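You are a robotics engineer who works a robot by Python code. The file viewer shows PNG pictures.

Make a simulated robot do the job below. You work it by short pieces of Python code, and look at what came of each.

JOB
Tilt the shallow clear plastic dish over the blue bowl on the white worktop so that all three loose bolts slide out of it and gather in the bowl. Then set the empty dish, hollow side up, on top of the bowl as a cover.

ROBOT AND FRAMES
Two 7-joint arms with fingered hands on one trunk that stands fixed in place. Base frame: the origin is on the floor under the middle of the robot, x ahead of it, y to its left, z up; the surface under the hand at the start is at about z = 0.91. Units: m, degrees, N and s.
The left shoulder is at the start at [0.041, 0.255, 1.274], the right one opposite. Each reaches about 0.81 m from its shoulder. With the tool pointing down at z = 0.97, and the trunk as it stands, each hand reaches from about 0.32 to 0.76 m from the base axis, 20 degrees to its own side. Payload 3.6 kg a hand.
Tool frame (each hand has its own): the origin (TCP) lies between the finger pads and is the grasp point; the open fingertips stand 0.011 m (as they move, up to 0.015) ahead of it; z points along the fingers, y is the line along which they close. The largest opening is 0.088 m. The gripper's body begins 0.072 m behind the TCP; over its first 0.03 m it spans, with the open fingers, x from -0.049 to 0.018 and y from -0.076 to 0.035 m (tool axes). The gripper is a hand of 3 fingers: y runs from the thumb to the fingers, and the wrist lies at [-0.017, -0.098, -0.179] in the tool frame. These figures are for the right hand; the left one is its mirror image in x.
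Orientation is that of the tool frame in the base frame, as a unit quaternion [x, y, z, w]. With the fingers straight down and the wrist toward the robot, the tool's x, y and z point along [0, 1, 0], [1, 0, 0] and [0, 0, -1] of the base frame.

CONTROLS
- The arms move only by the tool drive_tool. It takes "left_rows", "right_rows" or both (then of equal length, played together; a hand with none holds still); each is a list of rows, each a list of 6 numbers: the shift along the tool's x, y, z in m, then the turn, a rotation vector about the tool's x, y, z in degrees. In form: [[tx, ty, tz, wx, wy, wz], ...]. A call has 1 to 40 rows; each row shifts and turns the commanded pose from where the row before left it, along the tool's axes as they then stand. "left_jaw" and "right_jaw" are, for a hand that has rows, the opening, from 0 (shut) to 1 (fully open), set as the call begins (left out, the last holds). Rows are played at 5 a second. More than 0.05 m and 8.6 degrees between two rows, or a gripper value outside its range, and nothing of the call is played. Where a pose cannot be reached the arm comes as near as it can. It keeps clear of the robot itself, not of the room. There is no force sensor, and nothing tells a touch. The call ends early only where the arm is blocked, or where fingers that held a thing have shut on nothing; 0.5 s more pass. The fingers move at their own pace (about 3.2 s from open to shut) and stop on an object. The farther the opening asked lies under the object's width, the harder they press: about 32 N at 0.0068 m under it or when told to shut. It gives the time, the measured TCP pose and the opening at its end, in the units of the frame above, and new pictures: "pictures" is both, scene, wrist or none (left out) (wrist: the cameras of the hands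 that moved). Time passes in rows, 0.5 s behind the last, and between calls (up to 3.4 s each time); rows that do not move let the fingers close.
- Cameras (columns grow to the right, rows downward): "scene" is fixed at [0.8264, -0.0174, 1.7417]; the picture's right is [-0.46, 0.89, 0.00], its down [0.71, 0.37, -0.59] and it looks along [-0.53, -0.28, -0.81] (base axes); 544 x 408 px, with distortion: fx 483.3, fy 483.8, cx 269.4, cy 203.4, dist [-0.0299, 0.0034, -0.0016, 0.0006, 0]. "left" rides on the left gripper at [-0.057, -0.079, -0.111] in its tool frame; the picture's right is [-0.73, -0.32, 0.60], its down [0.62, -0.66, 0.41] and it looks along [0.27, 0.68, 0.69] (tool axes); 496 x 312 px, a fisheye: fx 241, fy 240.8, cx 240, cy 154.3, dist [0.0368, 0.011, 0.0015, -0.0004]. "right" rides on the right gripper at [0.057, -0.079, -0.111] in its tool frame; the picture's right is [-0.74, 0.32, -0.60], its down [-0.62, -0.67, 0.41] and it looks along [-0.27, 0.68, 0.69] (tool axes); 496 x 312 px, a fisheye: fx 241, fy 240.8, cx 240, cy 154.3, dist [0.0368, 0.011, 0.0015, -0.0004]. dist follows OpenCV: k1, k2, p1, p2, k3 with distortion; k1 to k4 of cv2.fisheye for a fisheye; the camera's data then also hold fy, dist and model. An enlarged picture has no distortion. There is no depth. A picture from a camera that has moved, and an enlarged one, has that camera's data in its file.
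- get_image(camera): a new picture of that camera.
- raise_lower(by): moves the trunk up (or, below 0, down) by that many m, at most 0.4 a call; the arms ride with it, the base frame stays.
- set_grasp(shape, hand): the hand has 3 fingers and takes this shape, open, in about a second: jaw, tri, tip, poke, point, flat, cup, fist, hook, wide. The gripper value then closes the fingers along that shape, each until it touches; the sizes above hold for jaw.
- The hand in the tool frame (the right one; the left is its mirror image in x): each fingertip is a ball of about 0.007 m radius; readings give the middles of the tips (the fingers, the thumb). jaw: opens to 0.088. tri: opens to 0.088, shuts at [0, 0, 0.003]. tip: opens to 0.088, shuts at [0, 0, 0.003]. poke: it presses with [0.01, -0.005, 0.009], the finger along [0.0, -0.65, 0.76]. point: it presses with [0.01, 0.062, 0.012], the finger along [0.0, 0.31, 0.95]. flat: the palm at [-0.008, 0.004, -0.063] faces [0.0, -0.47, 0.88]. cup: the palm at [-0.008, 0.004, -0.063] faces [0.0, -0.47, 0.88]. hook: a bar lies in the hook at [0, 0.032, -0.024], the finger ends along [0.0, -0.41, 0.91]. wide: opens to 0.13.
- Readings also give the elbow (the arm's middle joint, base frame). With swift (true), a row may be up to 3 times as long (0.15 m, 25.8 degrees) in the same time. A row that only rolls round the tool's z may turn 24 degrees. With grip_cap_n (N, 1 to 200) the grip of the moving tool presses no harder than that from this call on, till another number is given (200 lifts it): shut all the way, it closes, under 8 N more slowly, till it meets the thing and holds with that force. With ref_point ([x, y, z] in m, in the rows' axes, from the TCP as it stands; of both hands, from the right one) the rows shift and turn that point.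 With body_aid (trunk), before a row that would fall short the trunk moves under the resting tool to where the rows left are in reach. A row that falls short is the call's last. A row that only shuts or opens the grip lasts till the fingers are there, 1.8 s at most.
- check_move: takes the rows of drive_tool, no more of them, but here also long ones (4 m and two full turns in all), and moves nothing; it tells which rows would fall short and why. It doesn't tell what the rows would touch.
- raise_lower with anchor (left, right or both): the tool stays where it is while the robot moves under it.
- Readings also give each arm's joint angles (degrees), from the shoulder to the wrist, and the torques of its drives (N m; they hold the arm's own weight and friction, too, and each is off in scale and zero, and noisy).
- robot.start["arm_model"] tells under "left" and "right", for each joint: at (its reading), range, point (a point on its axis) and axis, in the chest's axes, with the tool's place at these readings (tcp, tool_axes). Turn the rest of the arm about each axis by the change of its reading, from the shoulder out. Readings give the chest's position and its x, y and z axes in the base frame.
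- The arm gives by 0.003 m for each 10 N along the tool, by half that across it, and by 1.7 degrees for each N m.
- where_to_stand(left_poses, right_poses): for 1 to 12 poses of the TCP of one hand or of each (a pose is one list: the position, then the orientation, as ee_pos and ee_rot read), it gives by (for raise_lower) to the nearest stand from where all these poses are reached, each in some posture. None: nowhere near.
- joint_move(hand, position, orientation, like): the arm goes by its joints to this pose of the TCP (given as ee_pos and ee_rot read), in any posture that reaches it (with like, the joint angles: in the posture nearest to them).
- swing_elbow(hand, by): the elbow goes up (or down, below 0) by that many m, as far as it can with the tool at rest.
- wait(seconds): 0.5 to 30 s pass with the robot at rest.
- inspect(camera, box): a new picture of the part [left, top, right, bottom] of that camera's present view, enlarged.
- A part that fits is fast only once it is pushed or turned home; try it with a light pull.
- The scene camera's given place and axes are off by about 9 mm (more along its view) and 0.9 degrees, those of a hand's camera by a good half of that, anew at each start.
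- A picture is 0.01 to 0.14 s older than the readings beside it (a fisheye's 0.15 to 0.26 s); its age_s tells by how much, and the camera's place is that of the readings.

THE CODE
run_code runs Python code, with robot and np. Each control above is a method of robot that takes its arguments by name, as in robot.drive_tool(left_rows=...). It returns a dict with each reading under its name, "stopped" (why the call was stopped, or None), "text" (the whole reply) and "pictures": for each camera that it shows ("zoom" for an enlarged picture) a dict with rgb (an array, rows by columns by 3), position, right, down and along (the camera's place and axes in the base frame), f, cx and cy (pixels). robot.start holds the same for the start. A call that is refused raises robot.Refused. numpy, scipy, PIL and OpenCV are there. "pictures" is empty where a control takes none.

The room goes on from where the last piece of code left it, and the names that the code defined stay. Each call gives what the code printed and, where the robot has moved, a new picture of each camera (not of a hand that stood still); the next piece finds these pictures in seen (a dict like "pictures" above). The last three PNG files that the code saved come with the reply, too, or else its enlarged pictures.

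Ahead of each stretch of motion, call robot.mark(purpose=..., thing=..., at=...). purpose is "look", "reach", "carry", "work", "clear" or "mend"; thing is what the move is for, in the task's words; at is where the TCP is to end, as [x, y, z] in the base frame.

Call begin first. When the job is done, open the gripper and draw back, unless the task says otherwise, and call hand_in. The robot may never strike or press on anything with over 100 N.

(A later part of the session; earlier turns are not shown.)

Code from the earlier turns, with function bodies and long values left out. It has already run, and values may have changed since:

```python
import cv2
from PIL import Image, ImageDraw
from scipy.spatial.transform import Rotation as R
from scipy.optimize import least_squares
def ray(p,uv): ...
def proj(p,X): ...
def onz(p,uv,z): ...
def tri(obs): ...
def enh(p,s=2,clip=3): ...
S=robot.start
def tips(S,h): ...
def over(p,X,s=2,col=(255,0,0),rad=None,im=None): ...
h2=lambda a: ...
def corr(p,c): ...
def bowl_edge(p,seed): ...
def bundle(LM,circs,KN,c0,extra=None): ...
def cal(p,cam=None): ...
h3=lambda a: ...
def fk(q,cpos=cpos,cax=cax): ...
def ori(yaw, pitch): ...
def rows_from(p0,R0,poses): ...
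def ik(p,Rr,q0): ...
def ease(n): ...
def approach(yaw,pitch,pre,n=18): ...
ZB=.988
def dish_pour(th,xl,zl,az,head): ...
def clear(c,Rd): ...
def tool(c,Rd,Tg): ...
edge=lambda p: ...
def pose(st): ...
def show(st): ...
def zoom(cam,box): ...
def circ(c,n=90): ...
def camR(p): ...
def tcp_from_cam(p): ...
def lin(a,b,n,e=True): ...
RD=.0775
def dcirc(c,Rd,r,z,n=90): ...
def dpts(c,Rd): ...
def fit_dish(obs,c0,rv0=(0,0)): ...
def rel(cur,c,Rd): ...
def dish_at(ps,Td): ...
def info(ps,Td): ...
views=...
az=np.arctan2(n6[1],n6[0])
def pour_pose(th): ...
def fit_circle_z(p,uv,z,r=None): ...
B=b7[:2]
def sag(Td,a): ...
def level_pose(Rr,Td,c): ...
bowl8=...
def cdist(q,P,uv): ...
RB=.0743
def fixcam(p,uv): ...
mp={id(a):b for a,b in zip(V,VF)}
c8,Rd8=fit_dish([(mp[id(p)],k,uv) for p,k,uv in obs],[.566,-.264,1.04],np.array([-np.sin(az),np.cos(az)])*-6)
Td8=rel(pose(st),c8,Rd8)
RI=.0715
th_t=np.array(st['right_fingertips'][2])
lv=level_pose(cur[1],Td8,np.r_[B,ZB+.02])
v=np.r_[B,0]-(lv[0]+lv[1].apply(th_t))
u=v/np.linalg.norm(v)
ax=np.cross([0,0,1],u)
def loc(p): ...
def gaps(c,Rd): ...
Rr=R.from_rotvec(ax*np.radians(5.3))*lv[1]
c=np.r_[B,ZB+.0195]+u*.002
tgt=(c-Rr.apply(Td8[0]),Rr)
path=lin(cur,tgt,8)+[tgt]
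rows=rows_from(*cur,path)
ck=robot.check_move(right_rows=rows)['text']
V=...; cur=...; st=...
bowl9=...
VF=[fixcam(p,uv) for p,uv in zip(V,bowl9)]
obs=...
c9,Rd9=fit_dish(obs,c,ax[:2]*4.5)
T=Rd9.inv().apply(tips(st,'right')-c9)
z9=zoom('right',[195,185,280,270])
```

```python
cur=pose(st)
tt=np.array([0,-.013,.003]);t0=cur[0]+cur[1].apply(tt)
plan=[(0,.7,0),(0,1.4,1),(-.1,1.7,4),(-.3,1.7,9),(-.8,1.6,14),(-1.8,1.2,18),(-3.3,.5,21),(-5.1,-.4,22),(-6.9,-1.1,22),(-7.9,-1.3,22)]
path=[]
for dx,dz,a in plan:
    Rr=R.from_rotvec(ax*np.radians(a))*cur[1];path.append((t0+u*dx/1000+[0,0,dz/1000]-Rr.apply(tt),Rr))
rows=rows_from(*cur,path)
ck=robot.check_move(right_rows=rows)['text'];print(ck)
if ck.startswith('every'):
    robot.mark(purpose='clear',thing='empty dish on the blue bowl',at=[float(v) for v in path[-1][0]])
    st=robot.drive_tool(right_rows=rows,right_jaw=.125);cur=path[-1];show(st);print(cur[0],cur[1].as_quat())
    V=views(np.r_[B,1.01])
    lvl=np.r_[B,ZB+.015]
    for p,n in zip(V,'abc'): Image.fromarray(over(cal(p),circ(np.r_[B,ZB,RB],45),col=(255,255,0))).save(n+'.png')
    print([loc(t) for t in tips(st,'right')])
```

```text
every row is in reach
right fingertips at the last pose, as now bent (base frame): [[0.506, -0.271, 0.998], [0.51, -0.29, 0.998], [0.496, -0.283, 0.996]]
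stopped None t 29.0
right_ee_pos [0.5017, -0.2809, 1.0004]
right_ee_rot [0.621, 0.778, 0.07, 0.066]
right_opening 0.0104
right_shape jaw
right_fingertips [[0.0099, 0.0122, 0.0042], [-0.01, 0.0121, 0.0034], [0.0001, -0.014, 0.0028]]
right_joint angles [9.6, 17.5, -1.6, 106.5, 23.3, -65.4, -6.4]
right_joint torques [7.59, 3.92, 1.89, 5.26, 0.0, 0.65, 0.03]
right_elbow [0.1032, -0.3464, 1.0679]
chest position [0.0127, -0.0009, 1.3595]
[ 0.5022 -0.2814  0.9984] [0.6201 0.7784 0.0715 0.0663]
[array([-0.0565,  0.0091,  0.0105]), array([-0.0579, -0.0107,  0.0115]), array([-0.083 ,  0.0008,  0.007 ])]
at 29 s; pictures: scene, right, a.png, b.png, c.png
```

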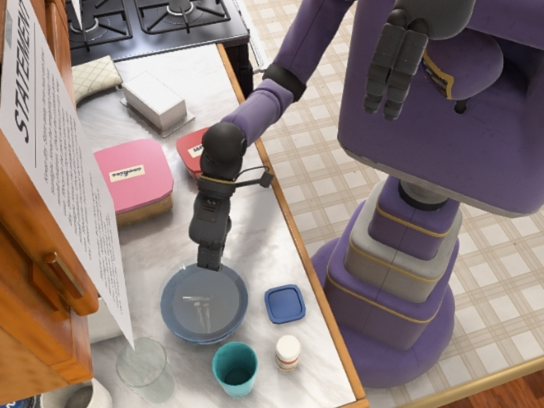

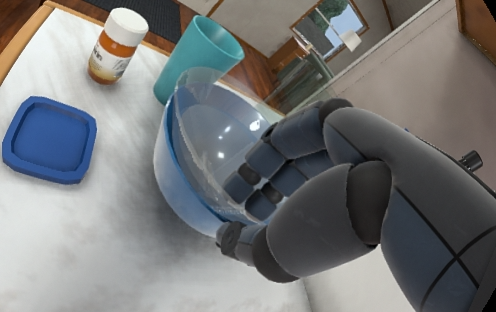

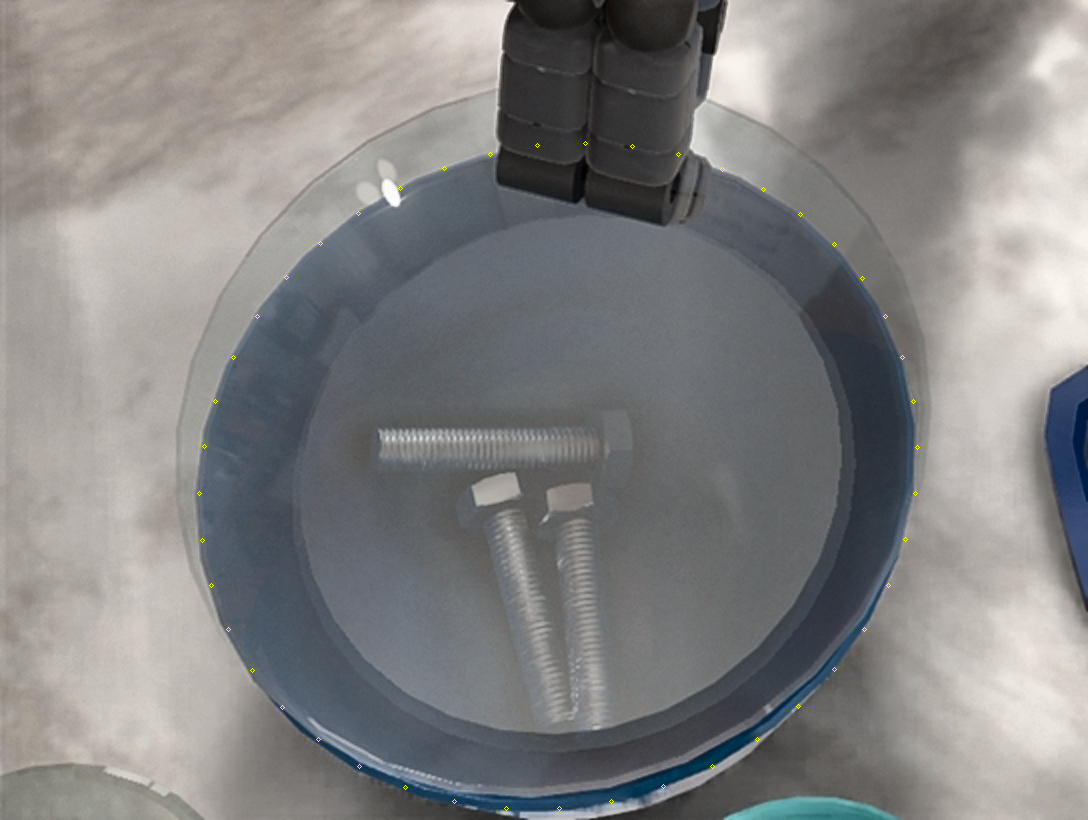

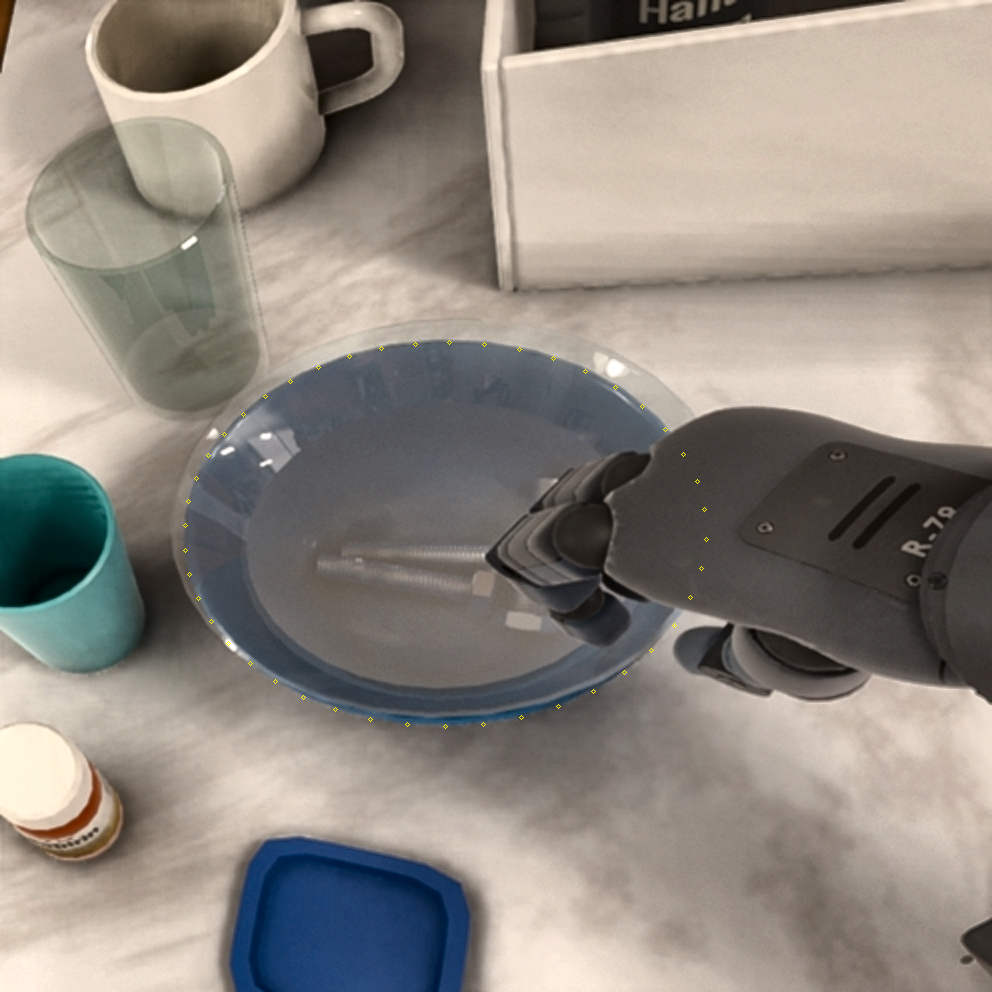

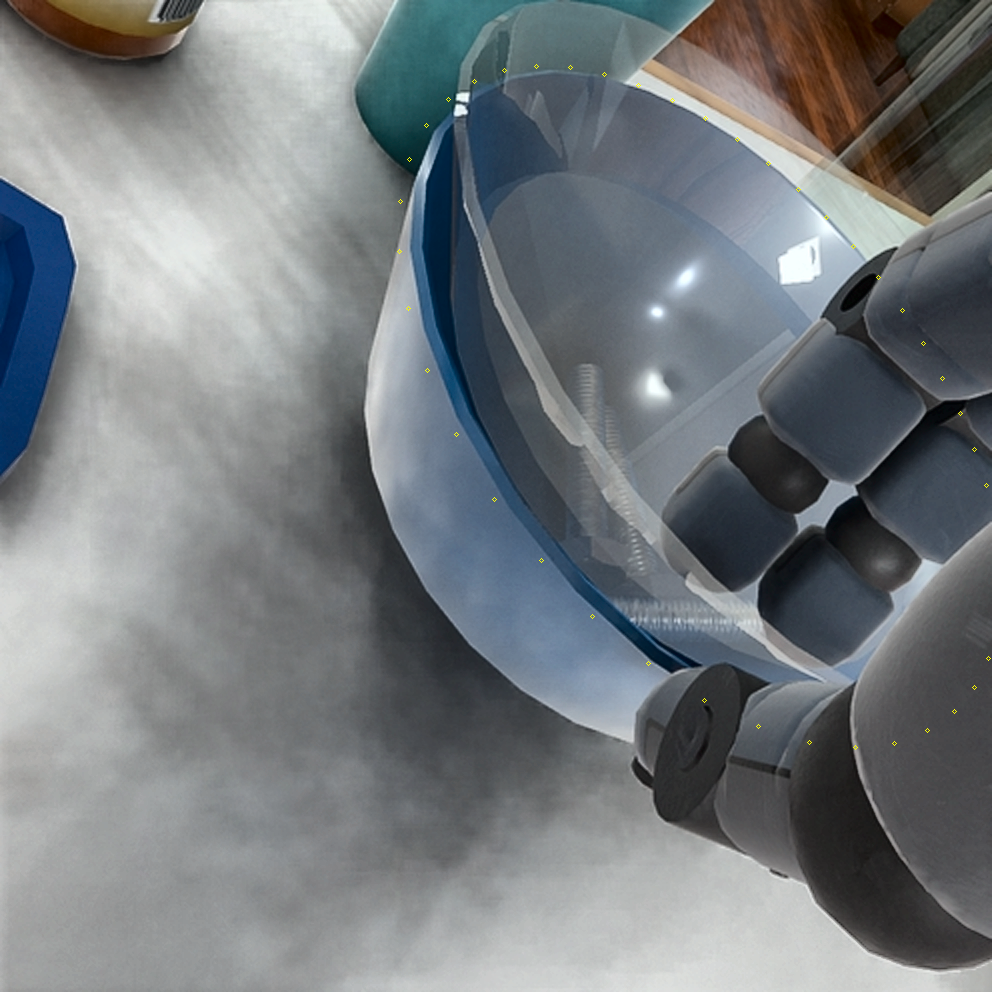

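```python
V10=V;S10=st
bowl10=[bowl8[0],bowl8[1],h2([(410,235),(420,170),(445,122),(500,82),(560,71),(610,77),(690,108),(770,162),(850,238),(420,315),(460,420),(520,520),(590,602),(655,663)])]
VF=[fixcam(p,uv) for p,uv in zip(V,bowl10)]
obs=[(VF[0],'rim',h2([(177,450),(190,360),(230,275),(300,192),(385,130),(480,92),(750,118),(830,175),(890,260),(927,380),(918,490),(875,595),(790,692),(670,765),(540,794),(420,784),(330,743),(250,672),(200,590),(180,520)])),
(VF[0],'floor',h2([(300,490),(320,395),(375,305),(450,248),(520,220),(700,234),(780,292),(830,390),(838,480),(805,590),(730,672),(640,720),(540,734),(440,712),(365,655),(315,575)])),
(VF[1],'rim',h2([(171,530),(188,460),(240,392),(340,338),(450,318),(560,332),(650,376),(690,410),(190,605),(250,665),(340,705),(450,718),(550,701),(630,660)])),
(VF[2],'rim',h2([(454,110),(462,60),(495,18),(550,0),(620,10),(700,52),(790,122),(860,190),(464,210),(505,330),(570,445),(650,545),(740,632),(815,678)]))]
c10,Rd10=fit_dish(obs,np.r_[B,ZB+.015],ax[:2]*3)
print(loc(c10),gaps(c10,Rd10))
T=Rd10.inv().apply(tips(st,'right')-c10);print(np.c_[np.hypot(T[:,0],T[:,1]),T[:,2]])
```

```text
scene [-0.0534  0.1035  0.354 ] 0.3733521741253577
left [ 0.504  -0.6959 -3.597 ] 1.215410759902713
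right [-0.5531  1.9117 -0.678 ] 0.5303516575041658
c [ 0.567  -0.2624  1.0037] tilt 3.9 toward -9.6 rms 0.56 lowest 0.9696
[-0.002  -0.0002  0.0157] [(3.4, 11.1), (4.1, 17.6), (2.5, 19.9), (2.2, 13.4)]
[[ 0.0549 -0.0088]
 [ 0.0566 -0.0072]
 [ 0.0804 -0.0137]]
at 29 s; pictures: none, as the robot has not moved
```

```python
cur=pose(st)
tgt=(cur[0]-u*.06+[0,0,.12],cur[1])
path=lin(cur,tgt,12)
rows=rows_from(*cur,path)
ck=robot.check_move(right_rows=rows)['text'];print(ck)
if ck.startswith('every'):
    robot.mark(purpose='clear',thing='empty dish on the blue bowl',at=[float(v) for v in tgt[0]])
    st=robot.drive_tool(right_rows=rows,right_jaw=1.0);cur=path[-1];show(st)
    V=views(np.r_[B,1.01])
    for p,n in zip(V[:2],'ab'): Image.fromarray(over(cal(p),dcirc(c10,Rd10,RD,0,45))).save(n+'.png')
    now=robot.get_image(camera='scene')['pictures']['scene']['rgb']
    Image.fromarray(np.hstack([S['pictures']['scene']['rgb'],now,cv2.absdiff(now,S['pictures']['scene']['rgb'])])).save('c.png')
```

```text
every row is in reach
right fingertips at the last pose, as now bent (base frame): [[0.454, -0.287, 1.117], [0.459, -0.306, 1.117], [0.431, -0.302, 1.113]]
stopped None t 31.8
right_ee_pos [0.4437, -0.2995, 1.1199]
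right_ee_rot [0.621, 0.778, 0.071, 0.067]
right_opening 0.0825
right_shape jaw
right_fingertips [[0.009, 0.0504, 0.0028], [-0.0102, 0.0508, 0.0031], [0.0, -0.0521, 0.0005]]
right_joint angles [11.3, 23.6, 5.8, 128.9, 30.9, -88.9, 0.9]
right_joint torques [7.52, 5.46, 1.95, 3.71, -0.06, 0.53, 0.06]
right_elbow [0.1092, -0.3819, 1.0833]
chest position [0.0126, -0.001, 1.3593]
at 32 s; pictures: scene, right, a.png, b.png, c.png
```

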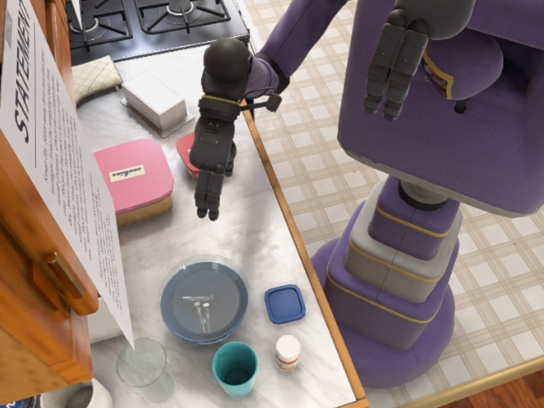

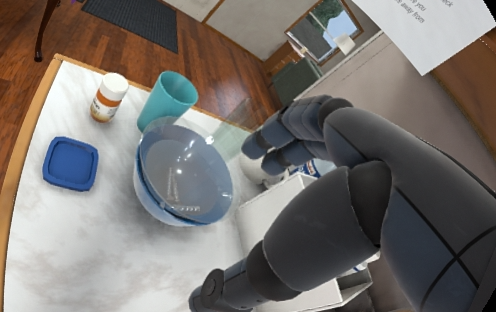

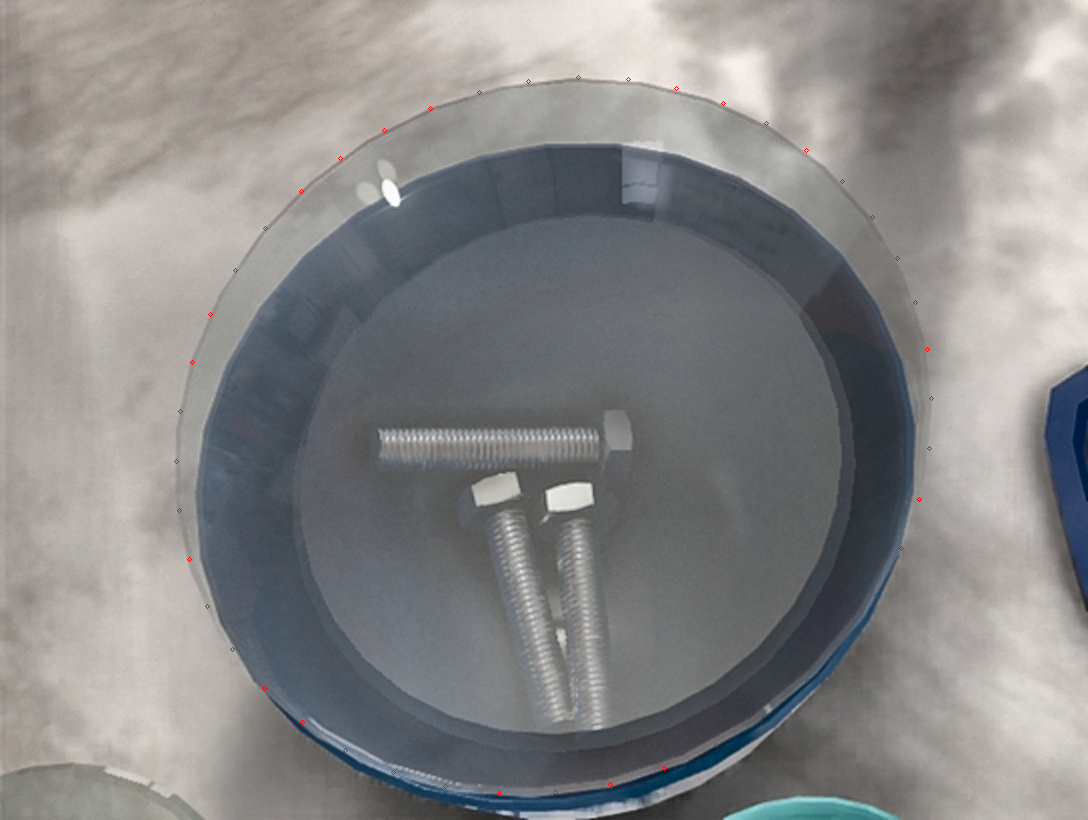

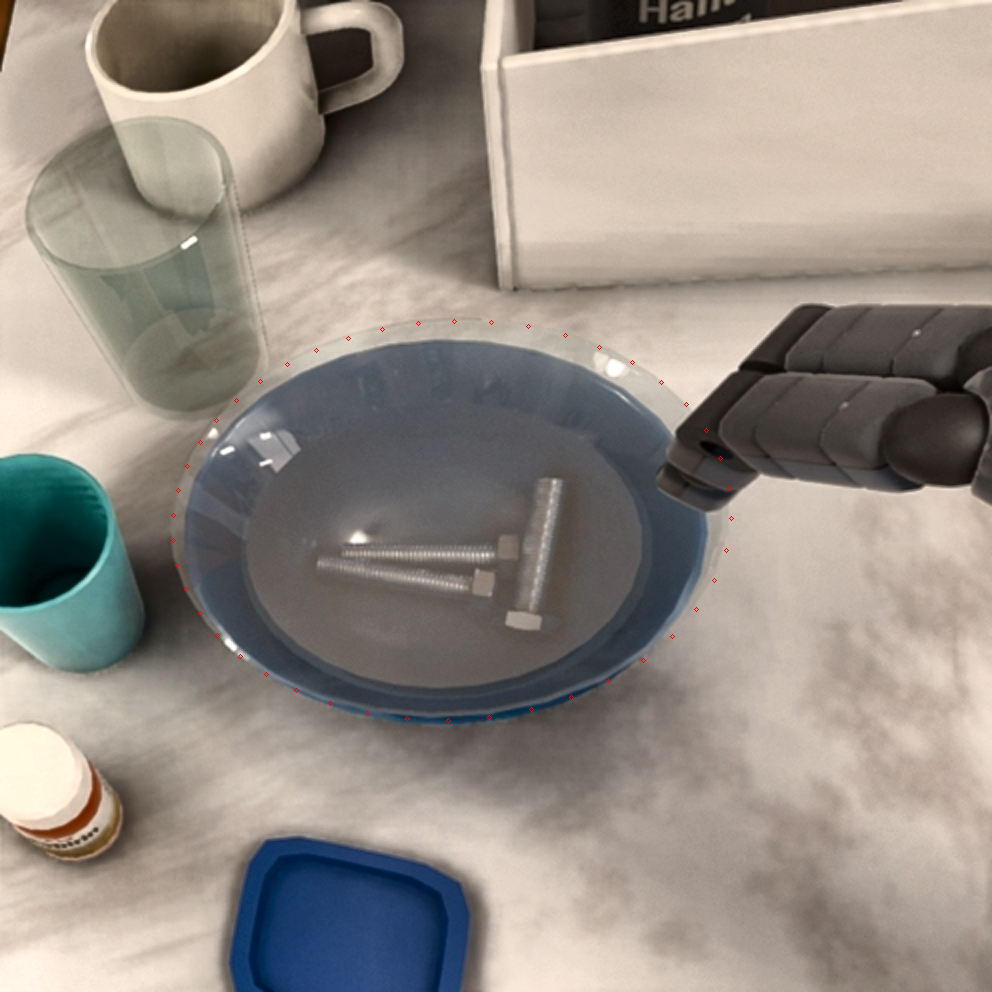

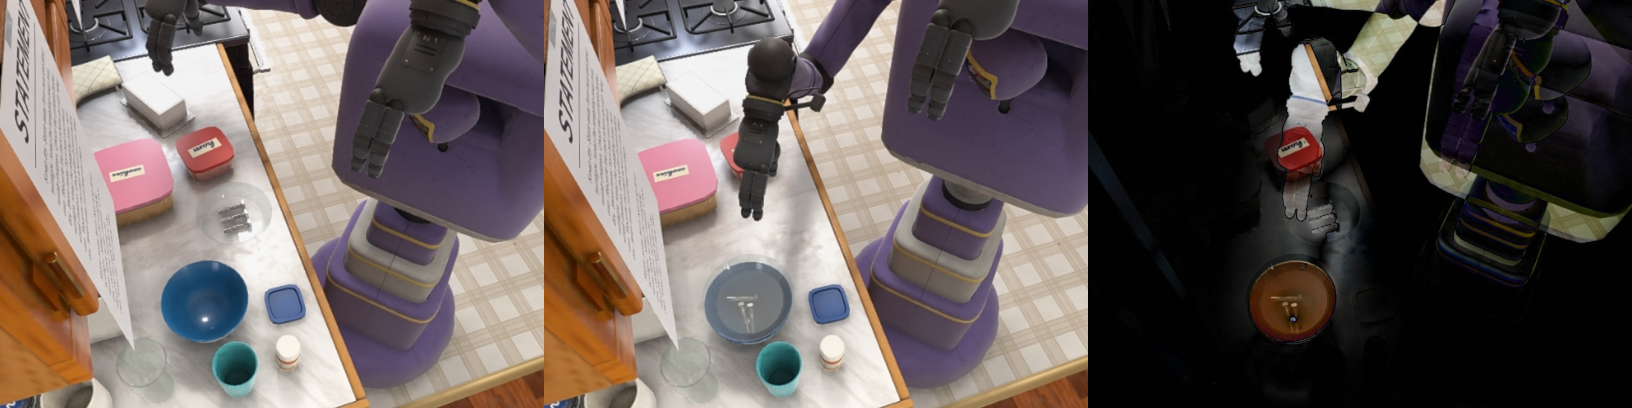

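Request:
hand_in()

```text
Handed in.
```

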